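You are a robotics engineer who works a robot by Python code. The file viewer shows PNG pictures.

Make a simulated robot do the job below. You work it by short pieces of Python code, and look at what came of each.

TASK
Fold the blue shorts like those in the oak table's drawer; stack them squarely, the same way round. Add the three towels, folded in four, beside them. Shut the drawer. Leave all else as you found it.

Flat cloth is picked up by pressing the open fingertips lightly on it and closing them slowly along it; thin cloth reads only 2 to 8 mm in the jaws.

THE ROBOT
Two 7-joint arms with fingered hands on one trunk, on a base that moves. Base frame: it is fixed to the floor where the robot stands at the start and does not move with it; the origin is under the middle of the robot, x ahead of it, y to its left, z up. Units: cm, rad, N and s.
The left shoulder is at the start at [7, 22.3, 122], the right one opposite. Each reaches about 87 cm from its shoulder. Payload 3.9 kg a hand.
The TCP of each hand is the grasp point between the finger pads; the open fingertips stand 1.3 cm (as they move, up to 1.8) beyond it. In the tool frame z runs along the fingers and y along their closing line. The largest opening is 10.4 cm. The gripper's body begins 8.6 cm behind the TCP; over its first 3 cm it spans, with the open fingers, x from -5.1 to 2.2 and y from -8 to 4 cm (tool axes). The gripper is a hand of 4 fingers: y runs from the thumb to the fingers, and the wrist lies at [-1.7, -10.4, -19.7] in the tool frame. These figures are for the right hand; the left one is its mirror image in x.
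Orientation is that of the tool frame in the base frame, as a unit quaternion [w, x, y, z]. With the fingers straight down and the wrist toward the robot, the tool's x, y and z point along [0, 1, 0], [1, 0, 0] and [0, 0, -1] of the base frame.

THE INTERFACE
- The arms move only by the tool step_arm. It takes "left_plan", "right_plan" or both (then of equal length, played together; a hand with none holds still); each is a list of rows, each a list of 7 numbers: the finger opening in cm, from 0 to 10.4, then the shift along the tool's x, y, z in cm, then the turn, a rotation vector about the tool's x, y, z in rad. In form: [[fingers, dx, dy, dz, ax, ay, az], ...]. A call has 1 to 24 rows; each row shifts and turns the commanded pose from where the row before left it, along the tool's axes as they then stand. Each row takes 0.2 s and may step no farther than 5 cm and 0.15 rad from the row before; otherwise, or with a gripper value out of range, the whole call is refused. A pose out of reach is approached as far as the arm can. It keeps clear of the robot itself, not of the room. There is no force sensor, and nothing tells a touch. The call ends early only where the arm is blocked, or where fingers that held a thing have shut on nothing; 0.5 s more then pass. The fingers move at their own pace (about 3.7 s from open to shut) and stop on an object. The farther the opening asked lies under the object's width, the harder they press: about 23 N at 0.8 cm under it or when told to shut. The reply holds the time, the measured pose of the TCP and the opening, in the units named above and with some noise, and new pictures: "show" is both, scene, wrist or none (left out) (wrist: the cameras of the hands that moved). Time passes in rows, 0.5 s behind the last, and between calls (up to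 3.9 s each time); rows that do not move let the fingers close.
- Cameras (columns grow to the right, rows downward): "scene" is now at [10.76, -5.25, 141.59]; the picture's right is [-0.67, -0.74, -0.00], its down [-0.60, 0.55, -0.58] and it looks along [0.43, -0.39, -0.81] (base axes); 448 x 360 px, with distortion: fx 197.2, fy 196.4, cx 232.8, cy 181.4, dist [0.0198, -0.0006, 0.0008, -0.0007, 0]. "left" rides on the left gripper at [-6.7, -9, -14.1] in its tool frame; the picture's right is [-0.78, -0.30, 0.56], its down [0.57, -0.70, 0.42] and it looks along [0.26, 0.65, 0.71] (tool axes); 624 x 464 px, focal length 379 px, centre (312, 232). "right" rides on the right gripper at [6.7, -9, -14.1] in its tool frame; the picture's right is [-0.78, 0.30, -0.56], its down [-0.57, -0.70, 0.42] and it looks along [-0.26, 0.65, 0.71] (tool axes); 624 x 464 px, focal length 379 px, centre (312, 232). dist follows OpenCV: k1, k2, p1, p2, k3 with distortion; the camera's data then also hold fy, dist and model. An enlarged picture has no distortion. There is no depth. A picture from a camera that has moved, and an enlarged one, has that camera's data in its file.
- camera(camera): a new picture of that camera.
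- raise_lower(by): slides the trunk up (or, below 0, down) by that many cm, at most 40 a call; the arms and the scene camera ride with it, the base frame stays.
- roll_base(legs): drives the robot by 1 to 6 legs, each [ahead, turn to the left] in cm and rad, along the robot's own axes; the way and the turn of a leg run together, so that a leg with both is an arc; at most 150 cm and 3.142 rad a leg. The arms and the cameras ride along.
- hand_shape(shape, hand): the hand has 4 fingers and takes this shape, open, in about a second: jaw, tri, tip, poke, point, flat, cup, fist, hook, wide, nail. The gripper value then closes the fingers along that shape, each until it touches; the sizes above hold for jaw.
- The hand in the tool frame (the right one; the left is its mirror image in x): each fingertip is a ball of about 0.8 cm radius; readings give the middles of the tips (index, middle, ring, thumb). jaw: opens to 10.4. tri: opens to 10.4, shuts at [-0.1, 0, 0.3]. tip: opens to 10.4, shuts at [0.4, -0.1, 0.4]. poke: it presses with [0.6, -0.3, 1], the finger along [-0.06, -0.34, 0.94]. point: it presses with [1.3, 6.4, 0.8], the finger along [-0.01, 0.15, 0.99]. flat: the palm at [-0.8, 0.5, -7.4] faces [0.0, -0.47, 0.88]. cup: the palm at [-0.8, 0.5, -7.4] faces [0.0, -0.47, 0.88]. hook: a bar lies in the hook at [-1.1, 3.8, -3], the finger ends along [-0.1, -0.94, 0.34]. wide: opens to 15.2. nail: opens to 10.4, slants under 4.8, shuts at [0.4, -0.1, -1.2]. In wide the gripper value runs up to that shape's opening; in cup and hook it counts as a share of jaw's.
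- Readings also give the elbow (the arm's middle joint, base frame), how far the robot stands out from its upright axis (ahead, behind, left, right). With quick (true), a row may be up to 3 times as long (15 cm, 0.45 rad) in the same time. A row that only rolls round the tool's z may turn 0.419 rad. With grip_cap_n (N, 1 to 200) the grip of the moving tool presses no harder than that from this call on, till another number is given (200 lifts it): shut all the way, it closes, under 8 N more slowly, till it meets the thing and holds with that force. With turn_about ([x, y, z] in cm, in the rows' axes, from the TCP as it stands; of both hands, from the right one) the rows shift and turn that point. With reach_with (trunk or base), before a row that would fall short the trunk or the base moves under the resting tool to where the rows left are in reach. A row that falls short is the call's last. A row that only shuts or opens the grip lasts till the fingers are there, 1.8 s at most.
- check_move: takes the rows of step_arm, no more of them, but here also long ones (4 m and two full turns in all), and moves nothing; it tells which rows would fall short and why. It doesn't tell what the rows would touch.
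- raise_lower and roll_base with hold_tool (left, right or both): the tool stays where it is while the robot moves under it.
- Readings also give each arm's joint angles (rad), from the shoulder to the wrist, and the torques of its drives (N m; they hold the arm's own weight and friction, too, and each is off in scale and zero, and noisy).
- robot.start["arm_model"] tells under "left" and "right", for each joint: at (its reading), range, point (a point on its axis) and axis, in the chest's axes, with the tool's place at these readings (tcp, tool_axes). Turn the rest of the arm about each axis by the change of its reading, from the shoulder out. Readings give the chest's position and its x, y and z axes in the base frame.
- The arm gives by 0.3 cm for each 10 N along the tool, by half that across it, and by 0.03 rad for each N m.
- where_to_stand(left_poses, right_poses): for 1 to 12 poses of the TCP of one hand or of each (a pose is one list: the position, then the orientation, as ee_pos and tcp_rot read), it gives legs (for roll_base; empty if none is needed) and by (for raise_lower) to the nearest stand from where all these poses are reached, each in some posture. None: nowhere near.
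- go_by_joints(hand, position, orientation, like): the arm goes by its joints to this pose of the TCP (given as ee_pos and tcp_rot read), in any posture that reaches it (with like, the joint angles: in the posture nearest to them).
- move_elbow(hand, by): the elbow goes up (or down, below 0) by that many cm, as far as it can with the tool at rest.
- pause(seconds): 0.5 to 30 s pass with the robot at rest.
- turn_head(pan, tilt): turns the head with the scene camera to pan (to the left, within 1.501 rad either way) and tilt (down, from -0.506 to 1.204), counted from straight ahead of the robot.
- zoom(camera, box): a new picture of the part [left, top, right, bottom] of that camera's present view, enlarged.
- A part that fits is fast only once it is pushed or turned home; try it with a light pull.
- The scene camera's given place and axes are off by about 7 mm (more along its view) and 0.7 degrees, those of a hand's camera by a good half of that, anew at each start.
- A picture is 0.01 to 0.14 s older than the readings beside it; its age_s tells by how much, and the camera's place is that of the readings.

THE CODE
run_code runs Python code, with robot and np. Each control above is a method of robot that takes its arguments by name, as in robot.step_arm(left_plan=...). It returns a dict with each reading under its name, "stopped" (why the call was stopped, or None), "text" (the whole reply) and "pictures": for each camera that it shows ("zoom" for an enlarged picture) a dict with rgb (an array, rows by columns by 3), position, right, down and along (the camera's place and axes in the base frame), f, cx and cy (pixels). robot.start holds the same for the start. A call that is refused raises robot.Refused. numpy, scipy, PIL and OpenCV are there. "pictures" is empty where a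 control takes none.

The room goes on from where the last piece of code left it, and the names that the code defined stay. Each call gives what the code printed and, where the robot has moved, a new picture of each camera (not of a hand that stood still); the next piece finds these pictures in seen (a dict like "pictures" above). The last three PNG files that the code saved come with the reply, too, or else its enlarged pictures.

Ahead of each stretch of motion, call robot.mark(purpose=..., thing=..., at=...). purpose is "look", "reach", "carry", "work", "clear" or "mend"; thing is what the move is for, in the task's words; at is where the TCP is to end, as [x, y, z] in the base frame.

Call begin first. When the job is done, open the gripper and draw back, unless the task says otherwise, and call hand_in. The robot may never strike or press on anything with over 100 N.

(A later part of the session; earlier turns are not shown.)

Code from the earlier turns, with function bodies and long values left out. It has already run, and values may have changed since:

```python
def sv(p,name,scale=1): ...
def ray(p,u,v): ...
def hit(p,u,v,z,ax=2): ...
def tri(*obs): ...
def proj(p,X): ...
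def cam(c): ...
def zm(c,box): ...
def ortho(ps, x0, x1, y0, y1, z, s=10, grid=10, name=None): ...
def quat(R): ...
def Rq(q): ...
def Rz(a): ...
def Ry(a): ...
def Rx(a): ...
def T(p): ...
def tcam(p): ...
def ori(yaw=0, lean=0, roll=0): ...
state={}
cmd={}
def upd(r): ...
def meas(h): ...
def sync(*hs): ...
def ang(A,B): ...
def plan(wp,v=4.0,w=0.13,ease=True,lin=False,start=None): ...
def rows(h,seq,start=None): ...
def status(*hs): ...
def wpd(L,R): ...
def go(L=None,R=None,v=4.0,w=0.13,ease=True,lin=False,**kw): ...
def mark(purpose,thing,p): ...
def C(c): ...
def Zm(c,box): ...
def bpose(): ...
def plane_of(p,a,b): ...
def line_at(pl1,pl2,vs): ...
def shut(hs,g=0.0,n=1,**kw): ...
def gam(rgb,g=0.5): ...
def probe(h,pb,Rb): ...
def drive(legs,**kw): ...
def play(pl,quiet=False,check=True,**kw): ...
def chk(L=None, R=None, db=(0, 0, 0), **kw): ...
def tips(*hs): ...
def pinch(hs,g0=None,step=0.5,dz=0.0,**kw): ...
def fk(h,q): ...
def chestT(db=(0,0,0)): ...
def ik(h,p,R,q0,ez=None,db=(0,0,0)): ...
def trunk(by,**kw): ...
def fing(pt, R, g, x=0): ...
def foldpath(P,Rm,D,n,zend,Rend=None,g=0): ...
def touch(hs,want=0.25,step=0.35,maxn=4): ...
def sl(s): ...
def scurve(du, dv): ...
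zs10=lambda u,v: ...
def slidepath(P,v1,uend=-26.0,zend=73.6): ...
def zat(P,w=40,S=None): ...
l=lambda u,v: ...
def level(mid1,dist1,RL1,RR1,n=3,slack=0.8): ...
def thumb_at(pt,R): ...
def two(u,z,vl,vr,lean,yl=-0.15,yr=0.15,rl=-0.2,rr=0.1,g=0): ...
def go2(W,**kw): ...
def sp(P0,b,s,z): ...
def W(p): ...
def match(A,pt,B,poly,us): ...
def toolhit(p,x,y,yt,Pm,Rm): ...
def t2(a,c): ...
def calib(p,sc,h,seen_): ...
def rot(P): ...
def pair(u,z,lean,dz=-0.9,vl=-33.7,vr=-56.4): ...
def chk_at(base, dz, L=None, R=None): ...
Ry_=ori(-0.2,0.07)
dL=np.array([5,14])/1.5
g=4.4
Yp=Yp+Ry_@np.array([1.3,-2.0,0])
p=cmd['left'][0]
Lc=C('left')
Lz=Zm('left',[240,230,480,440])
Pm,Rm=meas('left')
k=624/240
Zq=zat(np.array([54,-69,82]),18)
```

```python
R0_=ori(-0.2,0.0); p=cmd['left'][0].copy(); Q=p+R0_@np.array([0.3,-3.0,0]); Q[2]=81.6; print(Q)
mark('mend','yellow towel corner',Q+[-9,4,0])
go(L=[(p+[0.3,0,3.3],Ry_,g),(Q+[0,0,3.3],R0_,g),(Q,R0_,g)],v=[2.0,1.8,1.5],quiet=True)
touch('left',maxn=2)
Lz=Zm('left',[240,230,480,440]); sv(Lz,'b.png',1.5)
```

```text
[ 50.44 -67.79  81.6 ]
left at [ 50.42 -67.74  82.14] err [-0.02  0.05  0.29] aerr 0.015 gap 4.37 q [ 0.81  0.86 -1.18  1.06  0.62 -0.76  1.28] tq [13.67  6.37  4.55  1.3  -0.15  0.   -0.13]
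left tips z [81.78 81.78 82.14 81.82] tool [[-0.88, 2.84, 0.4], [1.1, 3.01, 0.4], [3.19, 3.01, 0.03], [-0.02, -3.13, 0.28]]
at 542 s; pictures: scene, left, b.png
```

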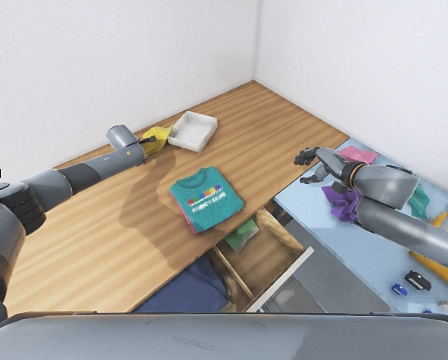

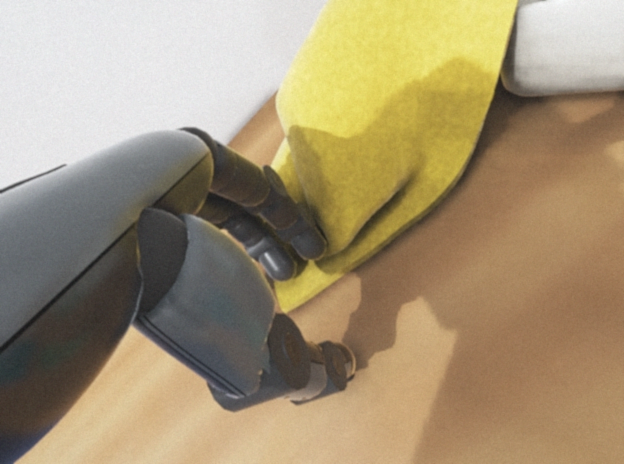

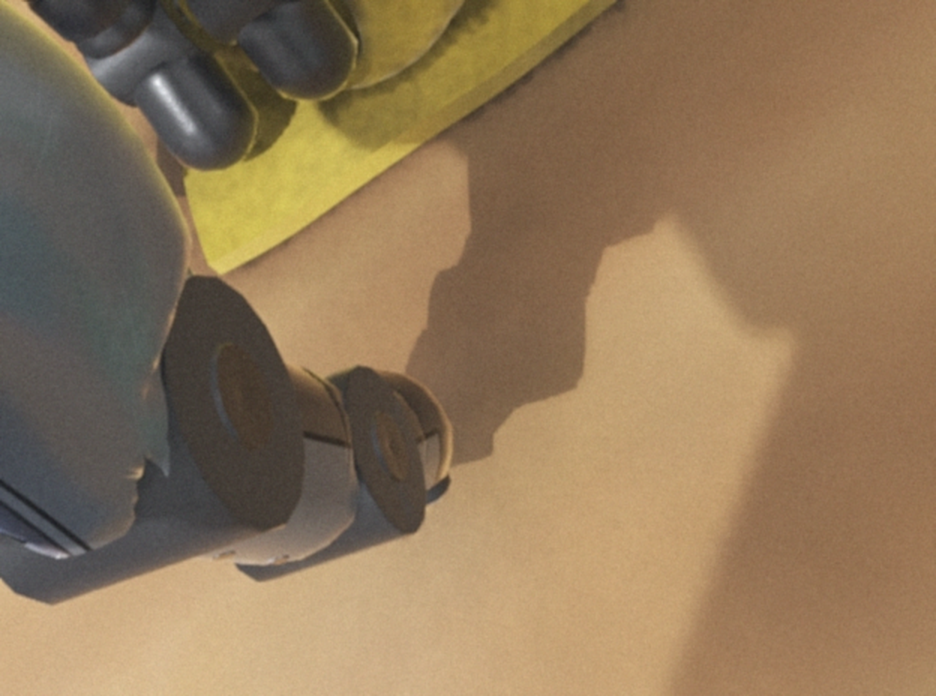

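```python
p=cmd['left'][0].copy(); Q=p+R0_@np.array([1.7,-0.1,0]); Q[2]=81.55
go(L=[(p+[0,0.2,1.8],R0_,g),(Q+[0,0,1.8],R0_,g),(Q,R0_,g)],v=[1.6,1.5,1.3],quiet=True)
status('left'); tips('left')
Lz=Zm('left',[220,180,460,390]); sv(Lz,'b.png',1.5)
```

```text
left at [ 50.67 -66.    81.77] err [-0.01  0.1   0.22] aerr 0.008 gap 4.4 q [ 0.78  0.9  -1.16  1.09  0.62 -0.75  1.27] tq [13.92  7.76  5.27  1.54 -0.41 -0.01  0.01]
left tips z [81.37 81.39 81.77 81.47] tool [[-0.87, 3.03, 0.42], [1.1, 3.01, 0.4], [3.19, 3.01, 0.03], [-0.02, -3.13, 0.28]]
at 544 s; pictures: scene, left, b.png
```

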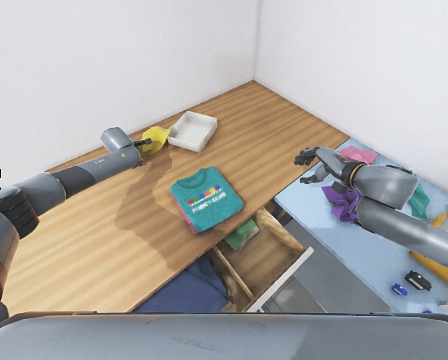

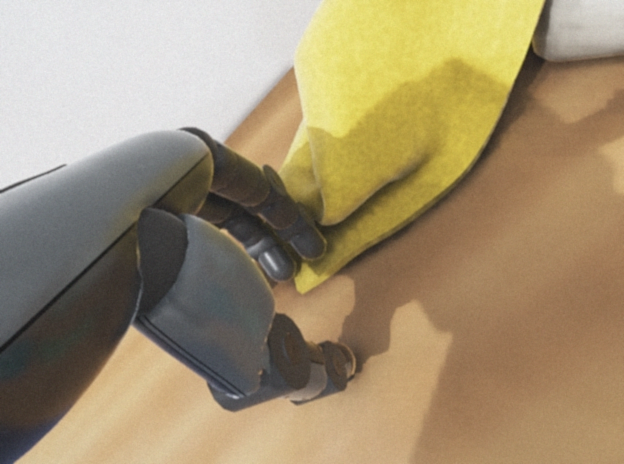

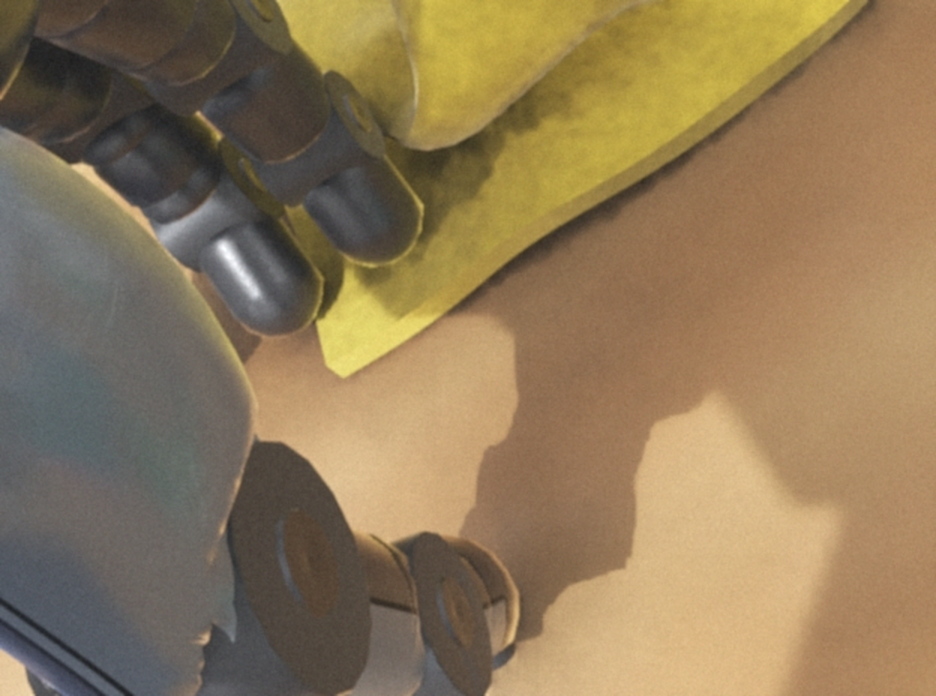

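```python
Q2=Q+[-10,4,-0.05]
go(L=[(Q2,R0_,g)],v=1.7); tips('left')
Lc=C('left'); sv(Lc,'b.png',1.5)
```

```text
left at [ 40.76 -62.13  81.79] err [ 0.08 -0.03  0.29] aerr 0.013 gap 4.35 q [ 0.54  1.15 -1.11  1.62  0.38 -0.89  1.57] tq [ 9.19  7.3   4.97  2.27  0.03 -0.07 -0.05]
left tips z [81.51 81.42 81.79 81.47] tool [[-0.91, 2.75, 0.32], [1.1, 3.01, 0.4], [3.19, 3.01, 0.03], [-0.02, -3.13, 0.28]]
at 546 s; pictures: scene, left, b.png
```

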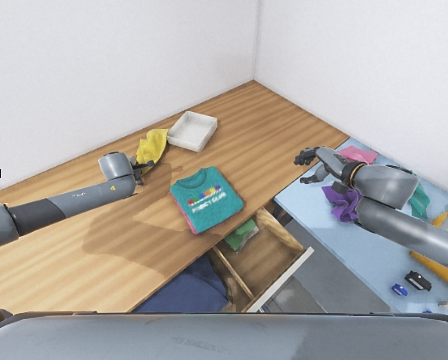

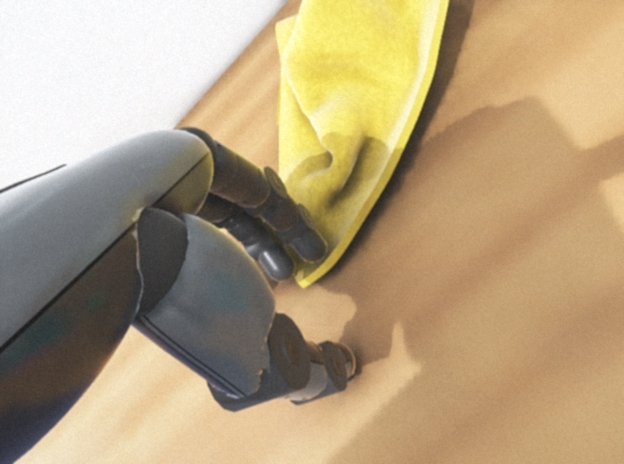

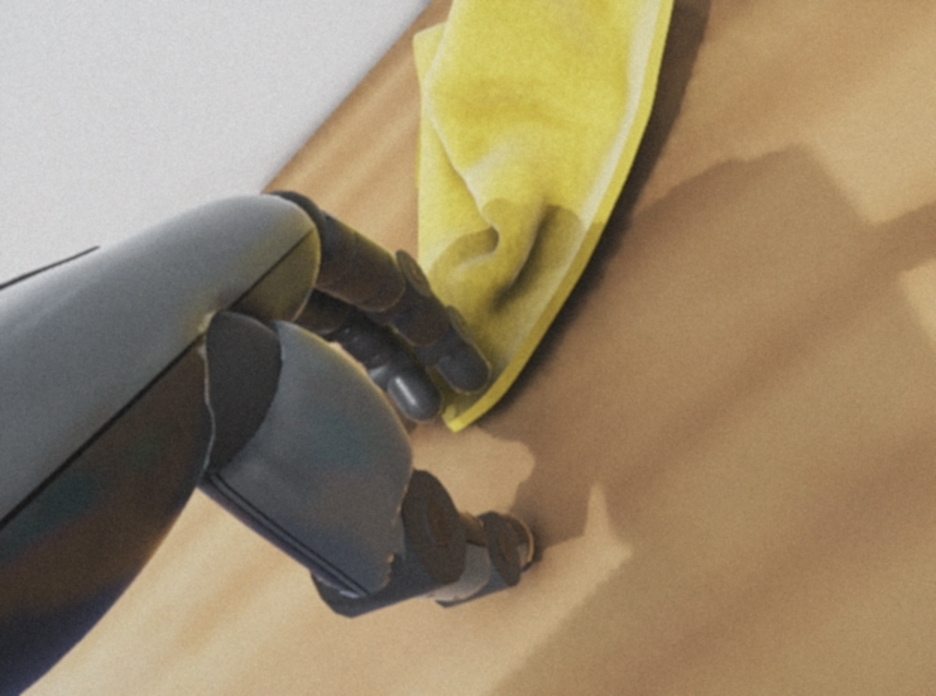

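```python
Zq=zat(np.array([49,-69,82]),24); sv(Zq,'a.png',2)
Lz=Zm('left',[230,100,470,310]); sv(Lz,'b.png',1.5)
Rc=C('right'); sv(Rc,'c.png',1.5)
```

```text
at 546 s; pictures: a.png, b.png, c.png
```

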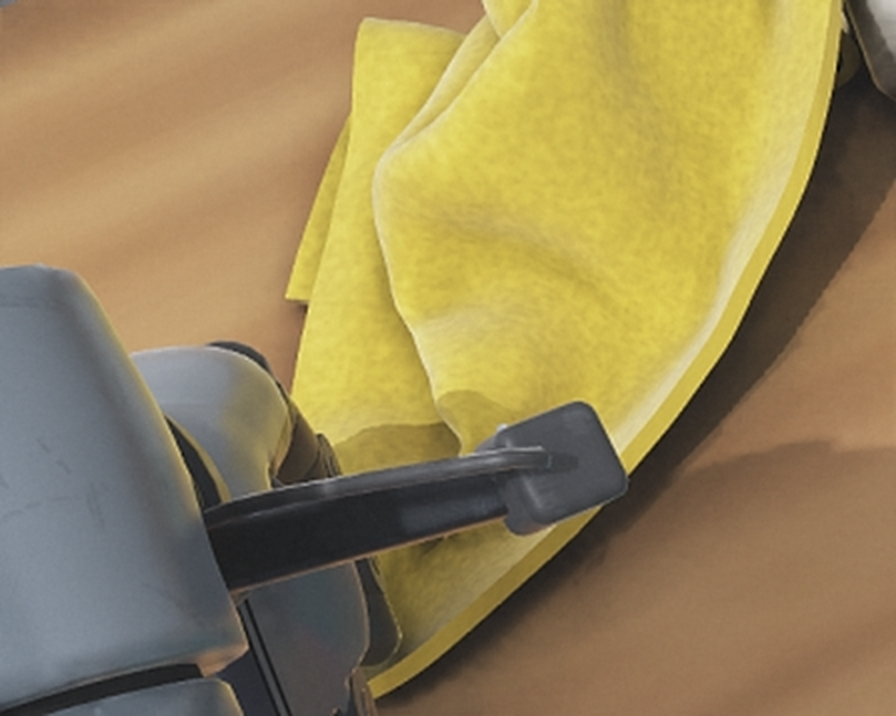

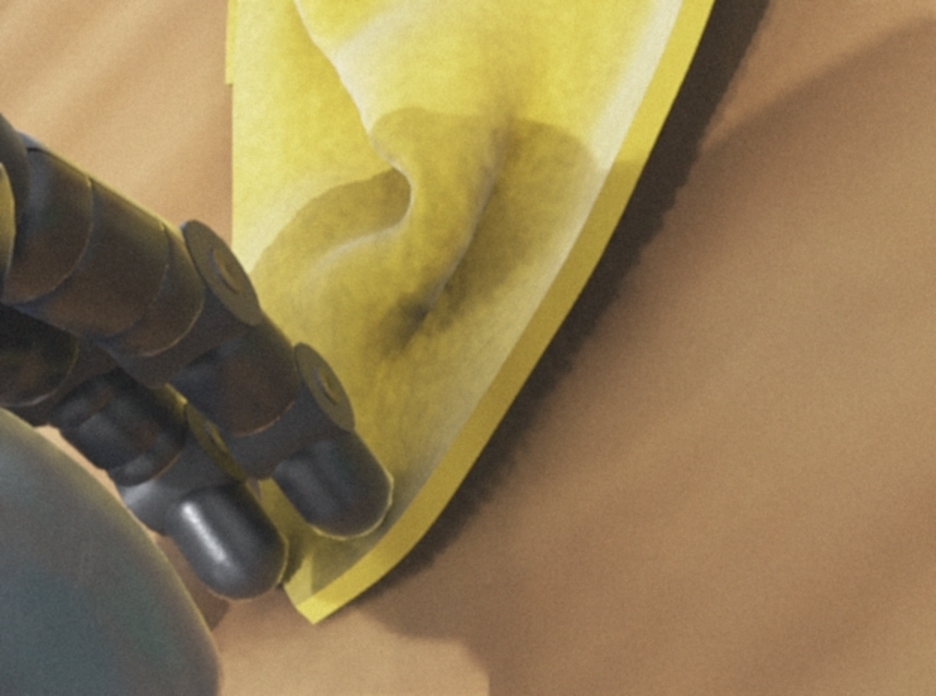

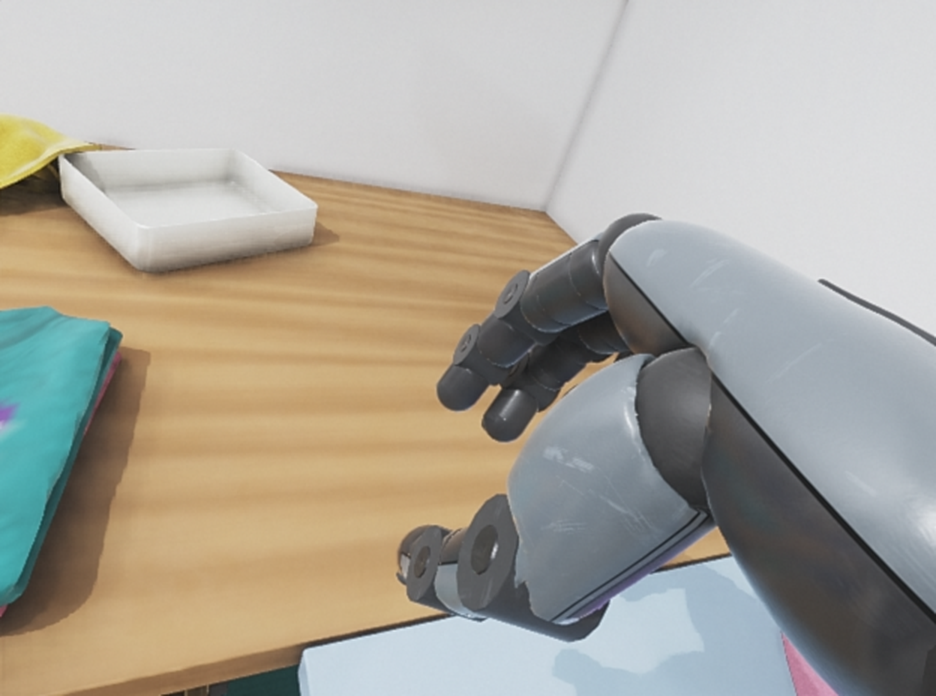

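```python
off=dL*k*0.6
for nm,x,y,z in [('corner',314,618,80.5),('e1',420,530,80.8),('e1',520,390,81.2),('e1',620,190,82),('e2',262,480,80.6),('e2',232,250,80.6),('e2',232,80,80.6),('ruck0',400,350,80.8),('ruck1',300,290,81),('crest',430,200,82.3)]:
    print(nm,hit(Lz,*(np.array([x,y])/1.5+off),z).round(1))
poly=np.array([(314,618),(420,530),(520,390),(620,190),(700,0)])/1.5+off
for pt in [(375,692),(470,620),(560,535),(680,400)]: print(match(Zq,np.array(pt)/2,Lz,poly,np.arange(38,56,0.1)))
print(meas('left')[0]+meas('left')[1]@np.array(state['left_fingertips'][0]))
```

```text
corner [ 42.5 -61.8  80.5]
e1 [ 42.1 -64.1  80.8]
e1 [ 42.3 -66.6  81.2]
e1 [ 43.1 -69.6  82. ]
e2 [ 45.4 -62.4  80.6]
e2 [ 50.5 -64.4  80.6]
e2 [ 54.9 -66.8  80.6]
ruck0 [ 45.1 -65.6  80.8]
ruck1 [ 47.7 -65.   81. ]
crest [ 45.5 -67.7  82.3]
(np.float64(0.2), array([ 40.9, -63.5,  82.4]))
(np.float64(0.2), array([ 39.5, -65.8,  84.4]))
(np.float64(0.1), array([ 41. , -68.4,  83.8]))
(np.float64(1.8), array([ 45.1, -72.7,  81.7]))
[ 43.28 -63.56  81.51]
at 546 s; pictures: none, as the robot has not moved
```

```python
g=4.1; Ry_=ori(-0.02,0.07); Yp=np.array([43.8,-64.7,81.4]); p=cmd['left'][0].copy()
mark('reach','yellow towel corner',Yp)
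go(L=[(p+[0,0,2.2],R0_,g),(Yp+[0,0,2.6],Ry_,g),(Yp+[0,0,0.7],Ry_,g)],v=[1.8,2.0,1.5])
Lz=Zm('left',[230,200,470,410]); sv(Lz,'b.png',1.5)
```

```text
left at [ 43.8  -64.57  81.99] err [ 0.    0.13 -0.11] aerr 0.003 gap 4.16 q [ 0.62  1.01 -1.12  1.47  0.35 -1.03  1.68] tq [14.59  8.56  7.56  2.83 -1.31  0.02  0.07]
at 548 s; pictures: scene, left, b.png
```

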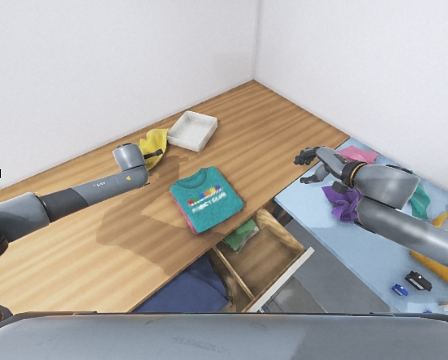

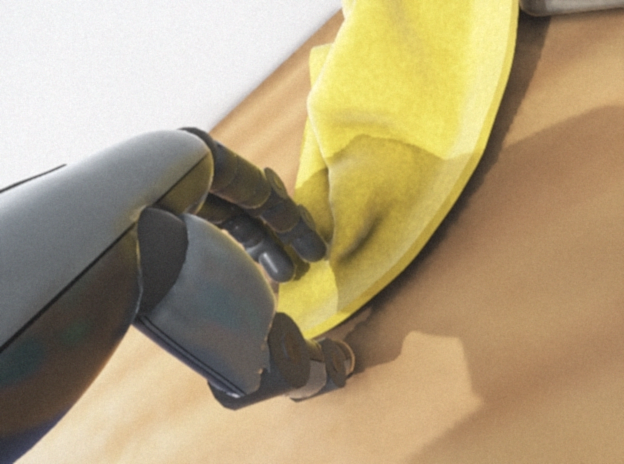

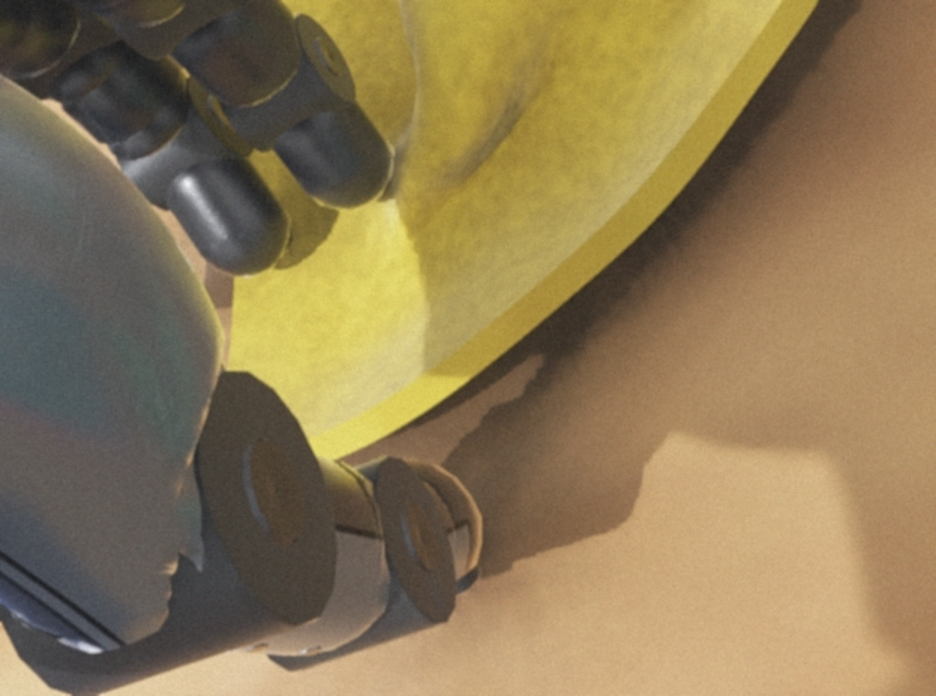

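```python
Pm,Rm=meas('left')
print([(Rm.T@(hit(Lz,*(np.array(p_)/1.5+off),80.7)-Pm)).round(1) for p_ in [(335,445),(440,385),(232,300)]])
Yp=np.array([44.3,-64.9,81.35])
go(L=[(Yp,Ry_,g)],v=0.8,quiet=True); touch('left',maxn=2)
pinch('left',grip_cap_n=25)
Lz=Zm('left',[230,200,470,410]); sv(Lz,'b.png',1.5)
```

```text
[array([ 1.2, -1. ,  1.2]), array([-0.7, -1.1,  1.2]), array([2.3, 2.4, 1.5])]
left at [ 44.2  -64.83  81.78] err [-0.1   0.07  0.43] aerr 0.004 gap 4.27 q [ 0.63  0.99 -1.12  1.43  0.35 -1.01  1.67] tq [12.67  7.38  5.65  1.75 -0.52  0.18  0.02]
left tips z [81.65 81.56 81.96 81.21] tool [[-0.91, 2.75, 0.32], [1.12, 2.76, 0.41], [3.17, 2.83, 0.01], [0.19, -3.24, 0.35]]
left at [ 44.39 -64.84  81.63] err [0.09 0.06 0.28] aerr 0.006 gap 1.05 q [ 0.63  0.99 -1.12  1.42  0.34 -1.01  1.68] tq [11.81  7.22  5.16  2.65 -0.19 -0.09 -0.05]
at 552 s; pictures: scene, left, b.png
```

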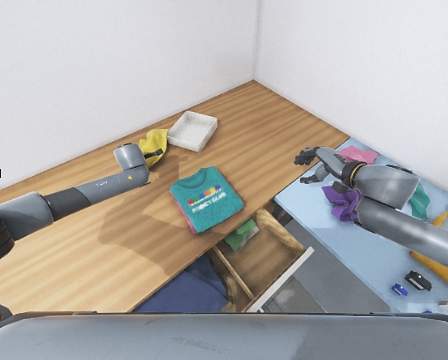

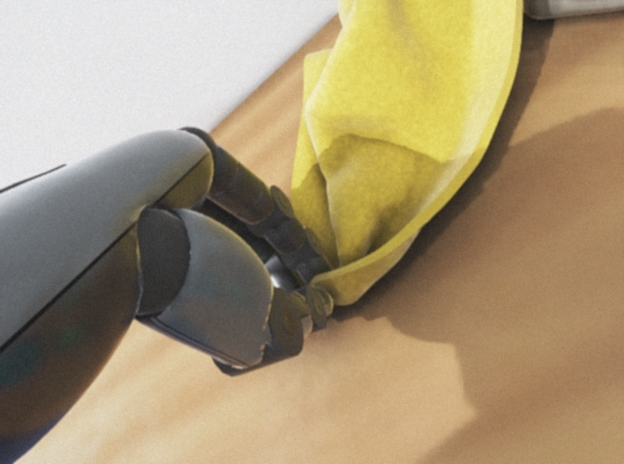

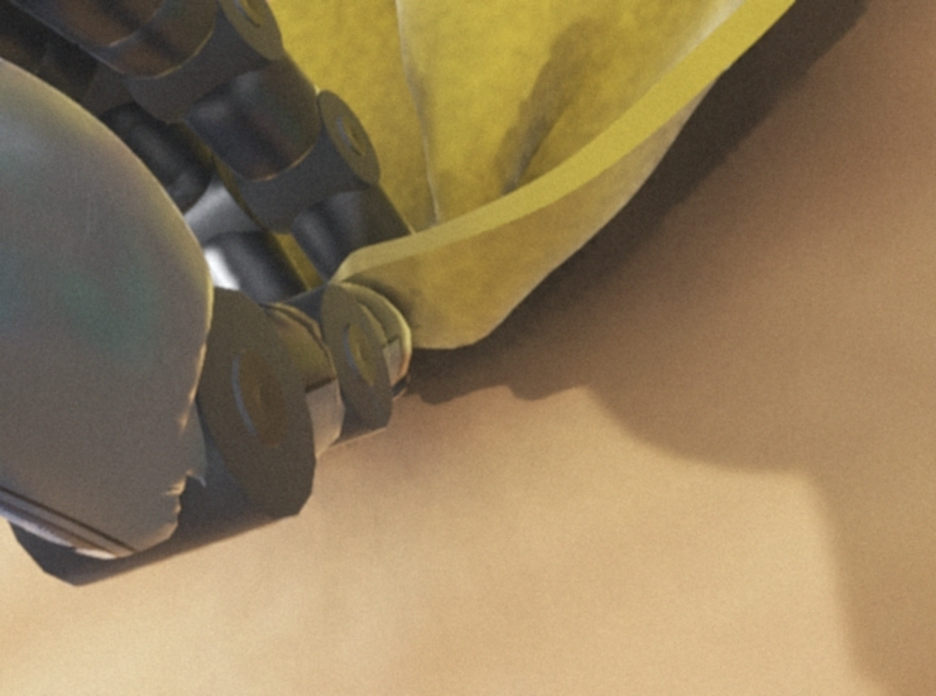

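```python
mark('carry','yellow towel',[39,-57,118])
p=cmd['left'][0].copy()
go(L=[(p+[0,0,0.2],Ry_,0),(p+[-0.5,1,5],ori(-0.1,0.15),0),((42,-60,99),ori(-0.45,0.35),0),((39,-60,117),ori(-0.8,0.45),0)],v=[0.2,2.0,3.2,3.4])
Zq=zat(np.array([40,-60,100]),46); sv(Zq,'a.png',2)
Lz=Zm('left',[230,230,500,464]); sv(Lz,'b.png',1.5)
```

```text
left at [ 38.93 -59.88 116.9 ] err [-0.07  0.12 -0.1 ] aerr 0.006 gap 0.16 q [ 0.53  2.17 -0.9   2.13  0.03 -0.09  1.96] tq [ 8.06 10.76  8.09 -3.39  0.26 -0.31  0.01]
at 556 s; pictures: scene, left, a.png, b.png
```

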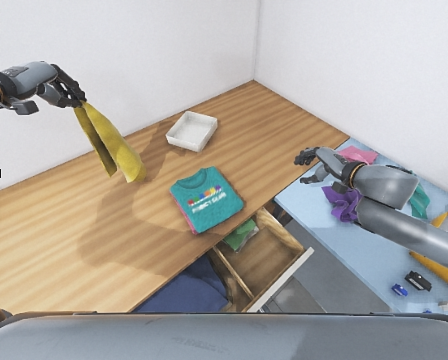

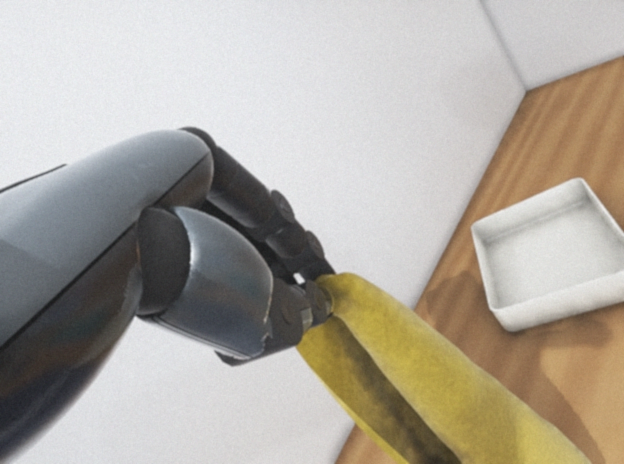

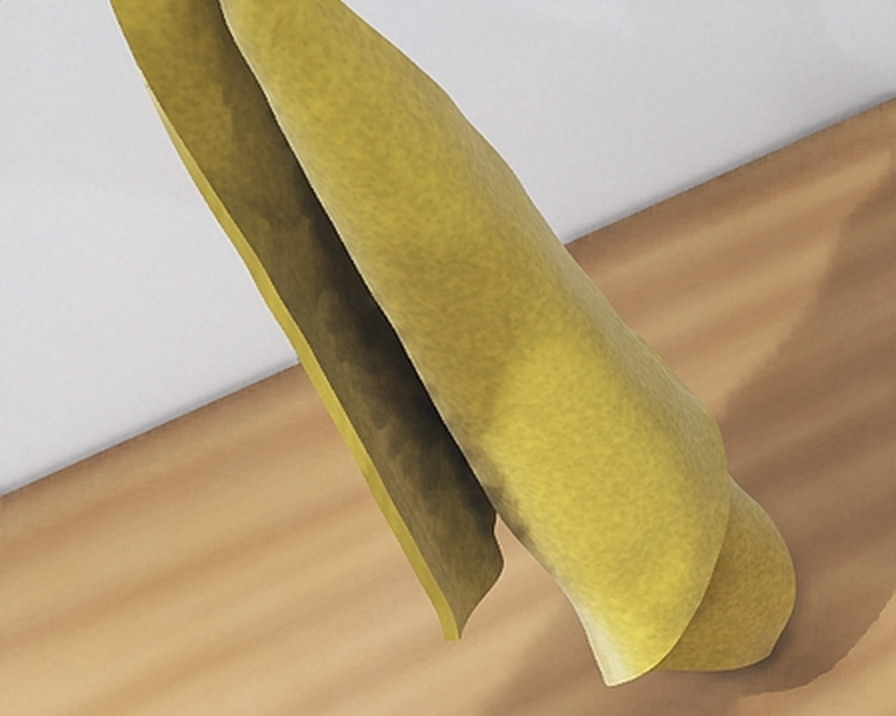

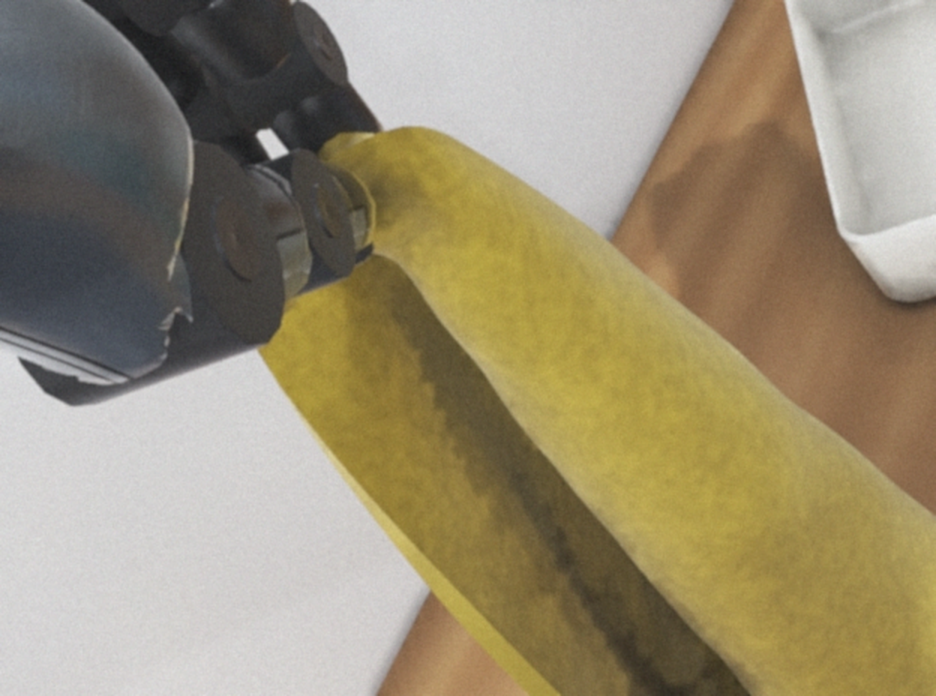

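```python
mark('carry','yellow towel',[24,-38,120])
trunk(4)
drive([[-15.3,0.69],[-2.8,0.0]]); status()
Zq=zat(meas('left')[0]+[0,0,-20],46); sv(Zq,'a.png',2)
```

```text
trunk [17.86, -36.43, 129.99] None
base [-46.14 -48.06   0.  ] stopped None []
left at [ 10.57  -9.68 120.95] err [0. 0. 0.] aerr 0.000 gap 0.14 q [ 0.56  2.16 -0.93  2.14  0.09 -0.11  1.88] tq [ 8.93  9.55  7.69 -2.94  0.1  -0.38  0.07]
right at [  2.73 -68.17 103.13] err [0. 0. 0.] aerr 0.000 gap 3.92 q [-0.19  1.36 -0.4   2.34  0.25 -0.44  1.34] tq [ 6.65  6.84  8.11  3.88 -1.01  0.65  0.  ]
at 562 s; pictures: scene, right, left, a.png
```

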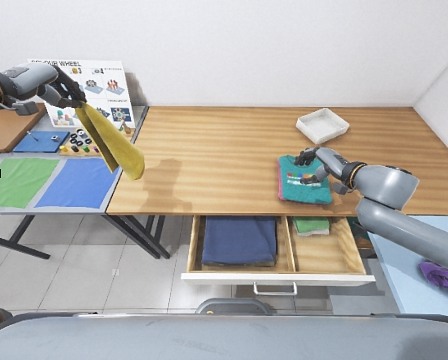

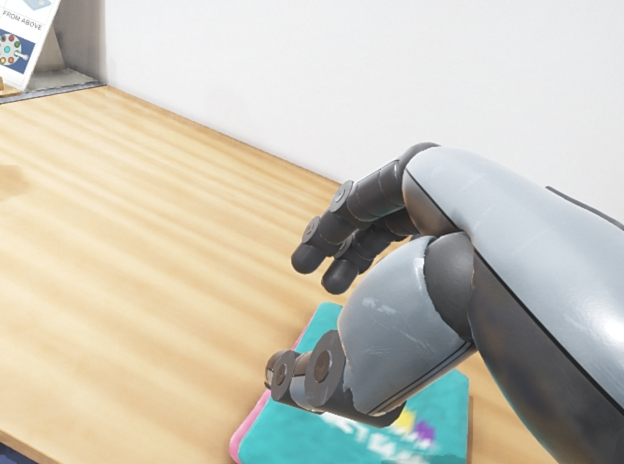

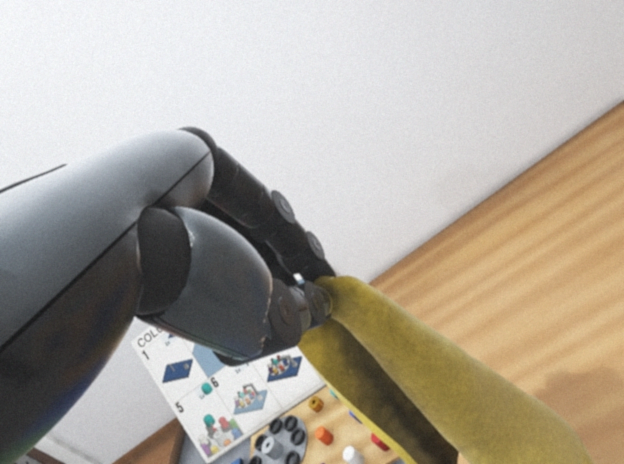

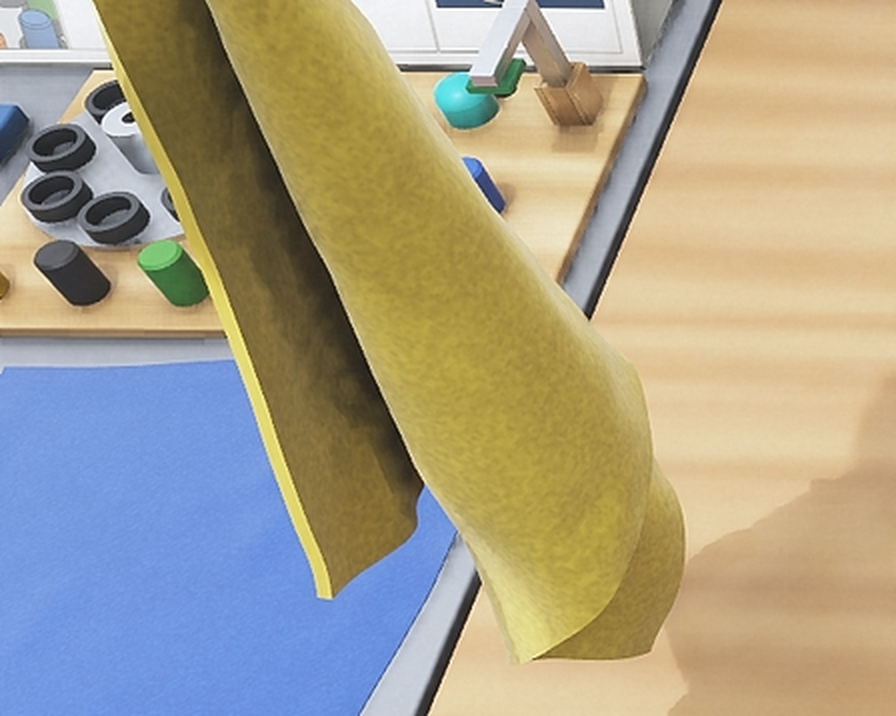

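```python
L_=[((17,-28,120),ori(0.2,0.45,0),0),((22,-46,119.5),ori(0.7,0.45,0),0)]
R_=[((5,-62,101),ori(-0.3,0.15,0.8),4),((7,-54,98),ori(-0.8,0,1.2),3.8)]
chk(L=L_,R=R_)
mark('reach','yellow towel corner',[18,-47,96])
go(L=L_,R=R_,v=3.4,w=0.12)
Rc=C('right'); sv(Rc,'b.png',1.5); Zq=zat(np.array([20,-47,95]),36); sv(Zq,'a.png',2)
```

```text
11 rows; ['every row is in reach']
left at [ 22.13 -46.05 119.38] err [ 0.13 -0.05 -0.12] aerr 0.003 gap 0.14 q [ 1.29  0.3  -1.09  1.36  0.18 -1.95  1.64] tq [19.06  3.64  7.71  2.94 -1.61  0.01  0.05]
right at [  7.14 -53.99  97.87] err [ 0.14  0.01 -0.13] aerr 0.007 gap 3.83 q [-0.38 -0.06 -0.49  1.89 -0.85 -0.39  2.02] tq [ 4.57 -4.65 -1.45  8.9  -0.99  1.02 -0.07]
at 572 s; pictures: scene, right, left, b.png, a.png
```

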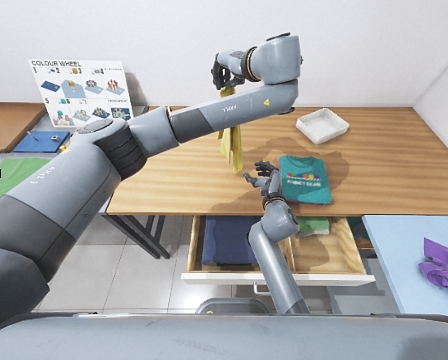

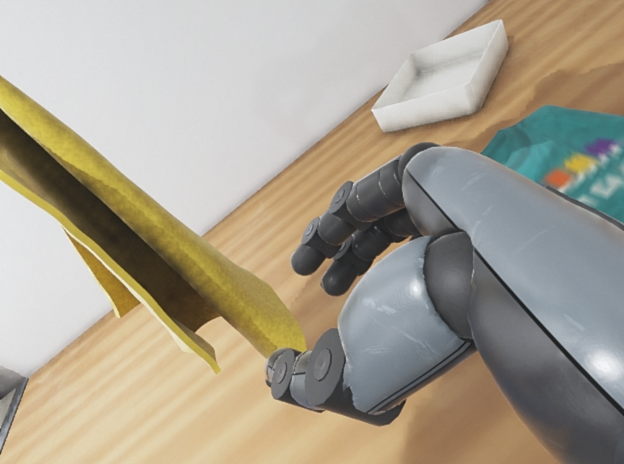

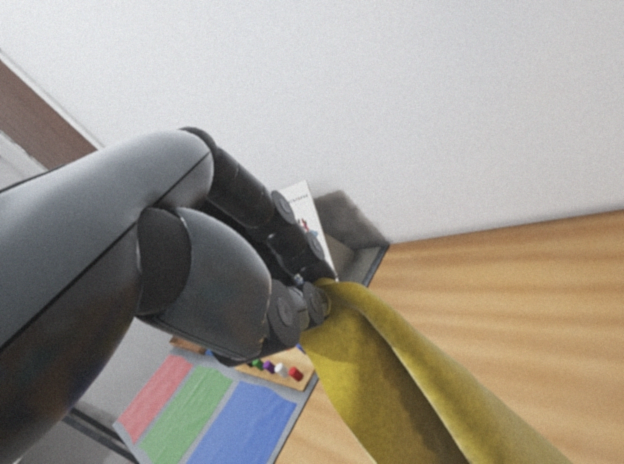

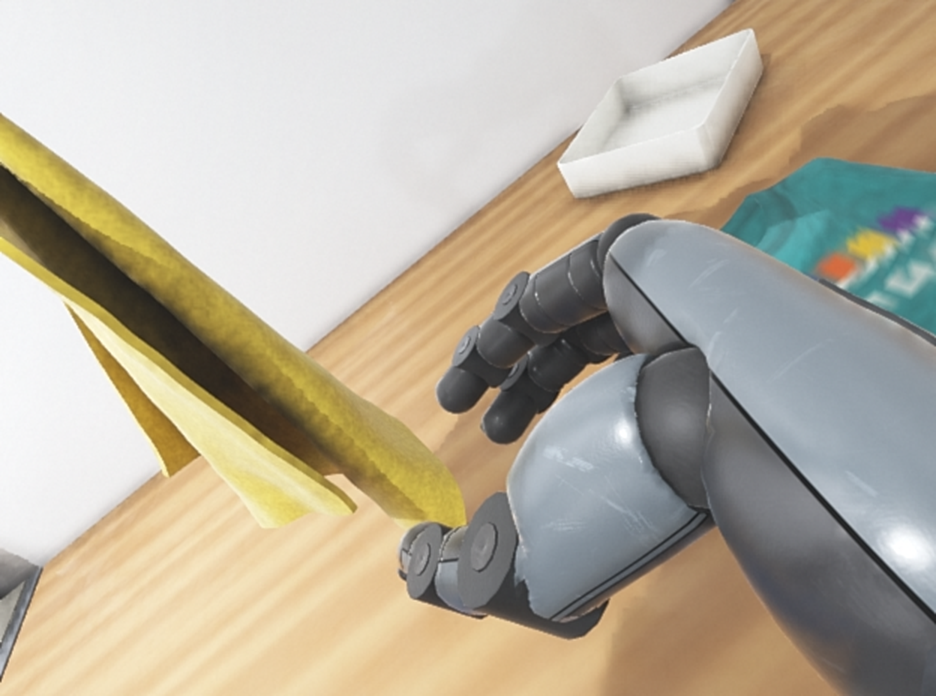

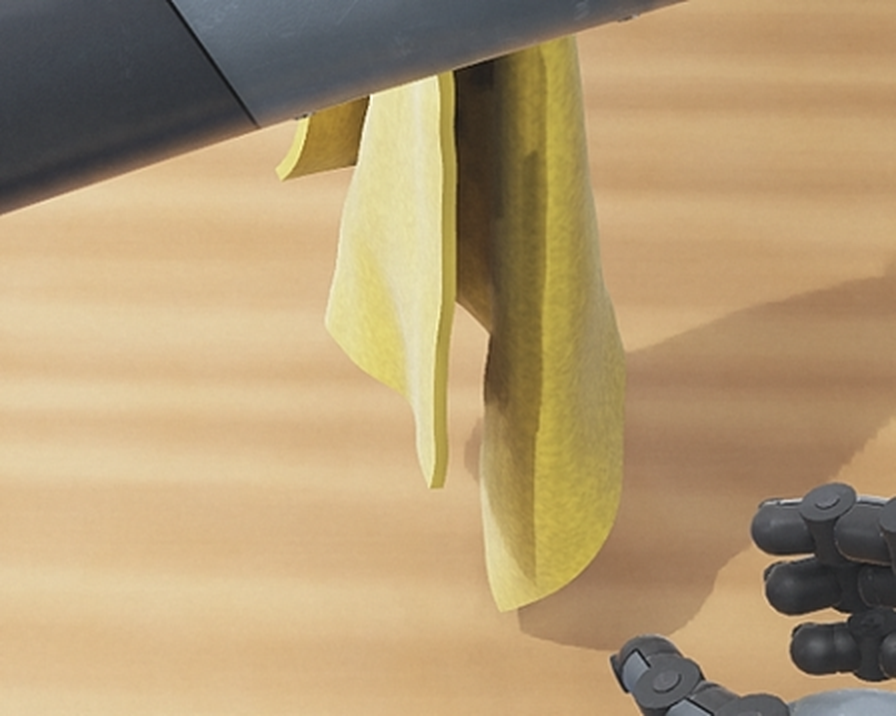

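```python
import inspect
status()
S0=C('scene'); L0=C('left'); R0=C('right')
sv(S0,'s0.png',2); sv(L0,'l0.png',1.5); sv(R0,'r0.png',1.5)
```

```text
left at [ 22.13 -46.05 119.38] err [ 0.13 -0.05 -0.12] aerr 0.003 gap 0.14 q [ 1.29  0.3  -1.09  1.36  0.18 -1.95  1.64] tq [19.06  3.64  7.71  2.94 -1.61  0.01  0.05]
right at [  7.14 -53.99  97.87] err [ 0.14  0.01 -0.13] aerr 0.007 gap 3.83 q [-0.38 -0.06 -0.49  1.89 -0.85 -0.39  2.02] tq [ 4.57 -4.65 -1.45  8.9  -0.99  1.02 -0.07]
at 576 s; pictures: s0.png, l0.png, r0.png
```

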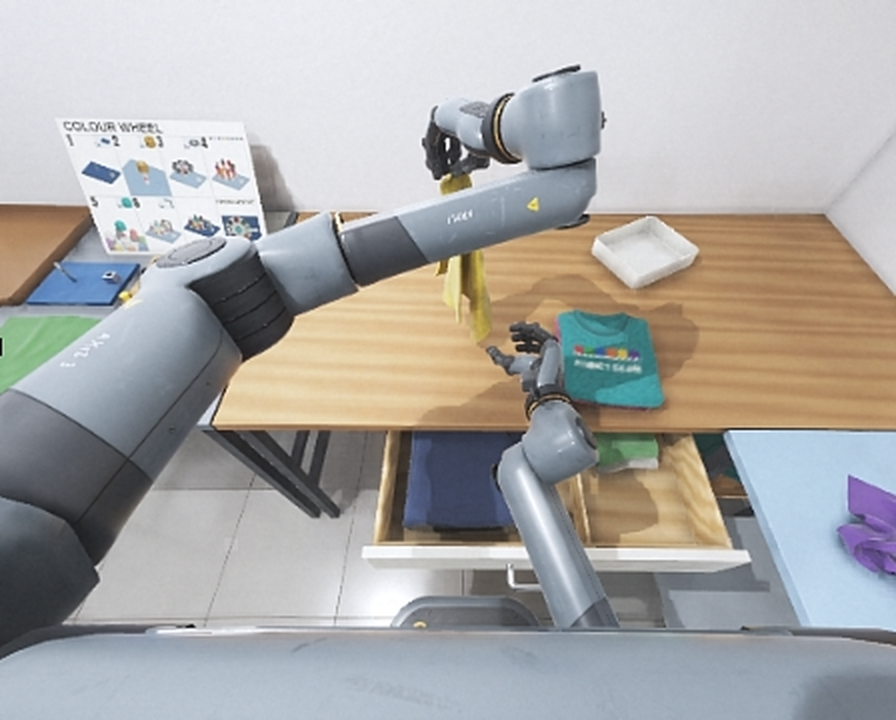

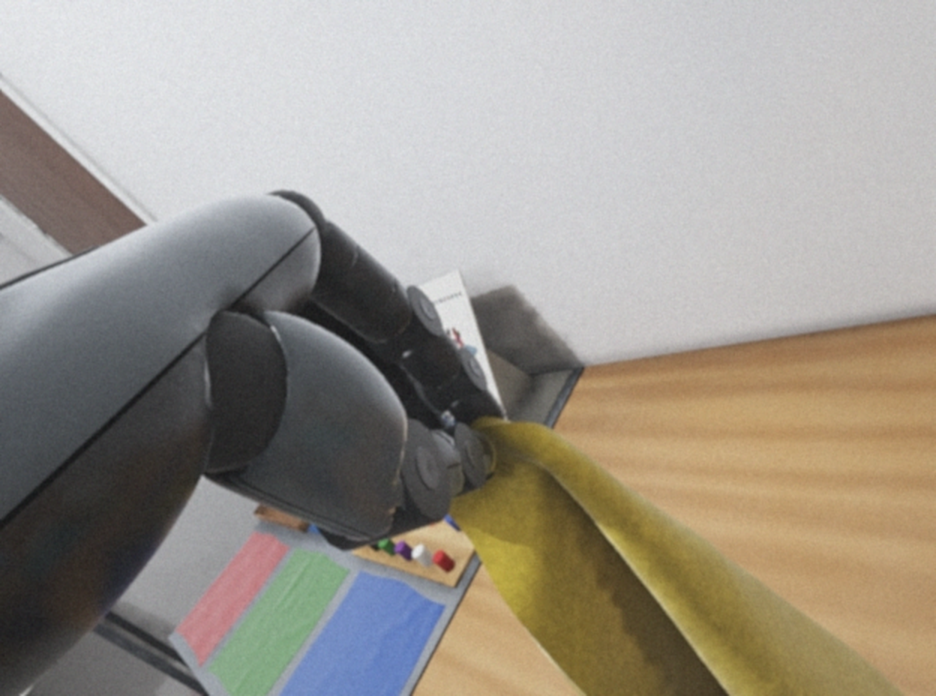

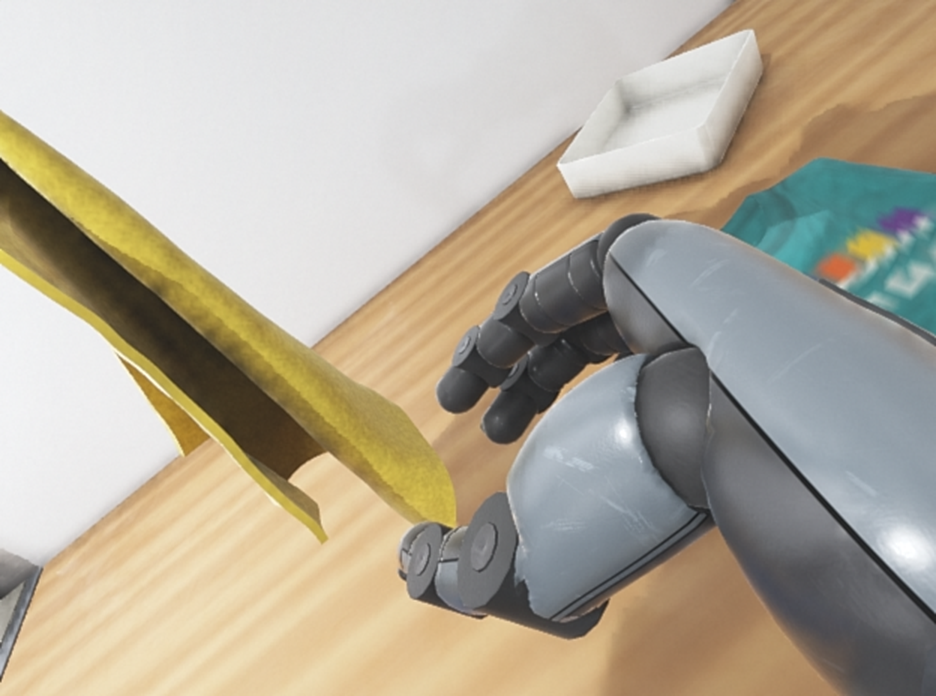

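```python
robot.pause(seconds=2)
Zq=Zm('scene',[195,105,285,195]); Rc=C('right'); Zt=Zm('scene',[200,50,260,110])
print(Zq['rgb'].shape)
sv(Zq,'zq.png',2); sv(Rc,'rc.png',1.5); sv(Zt,'zt.png',2)
```

```text
(358, 448, 3)
at 584 s; pictures: scene, zq.png, rc.png, zt.png
```

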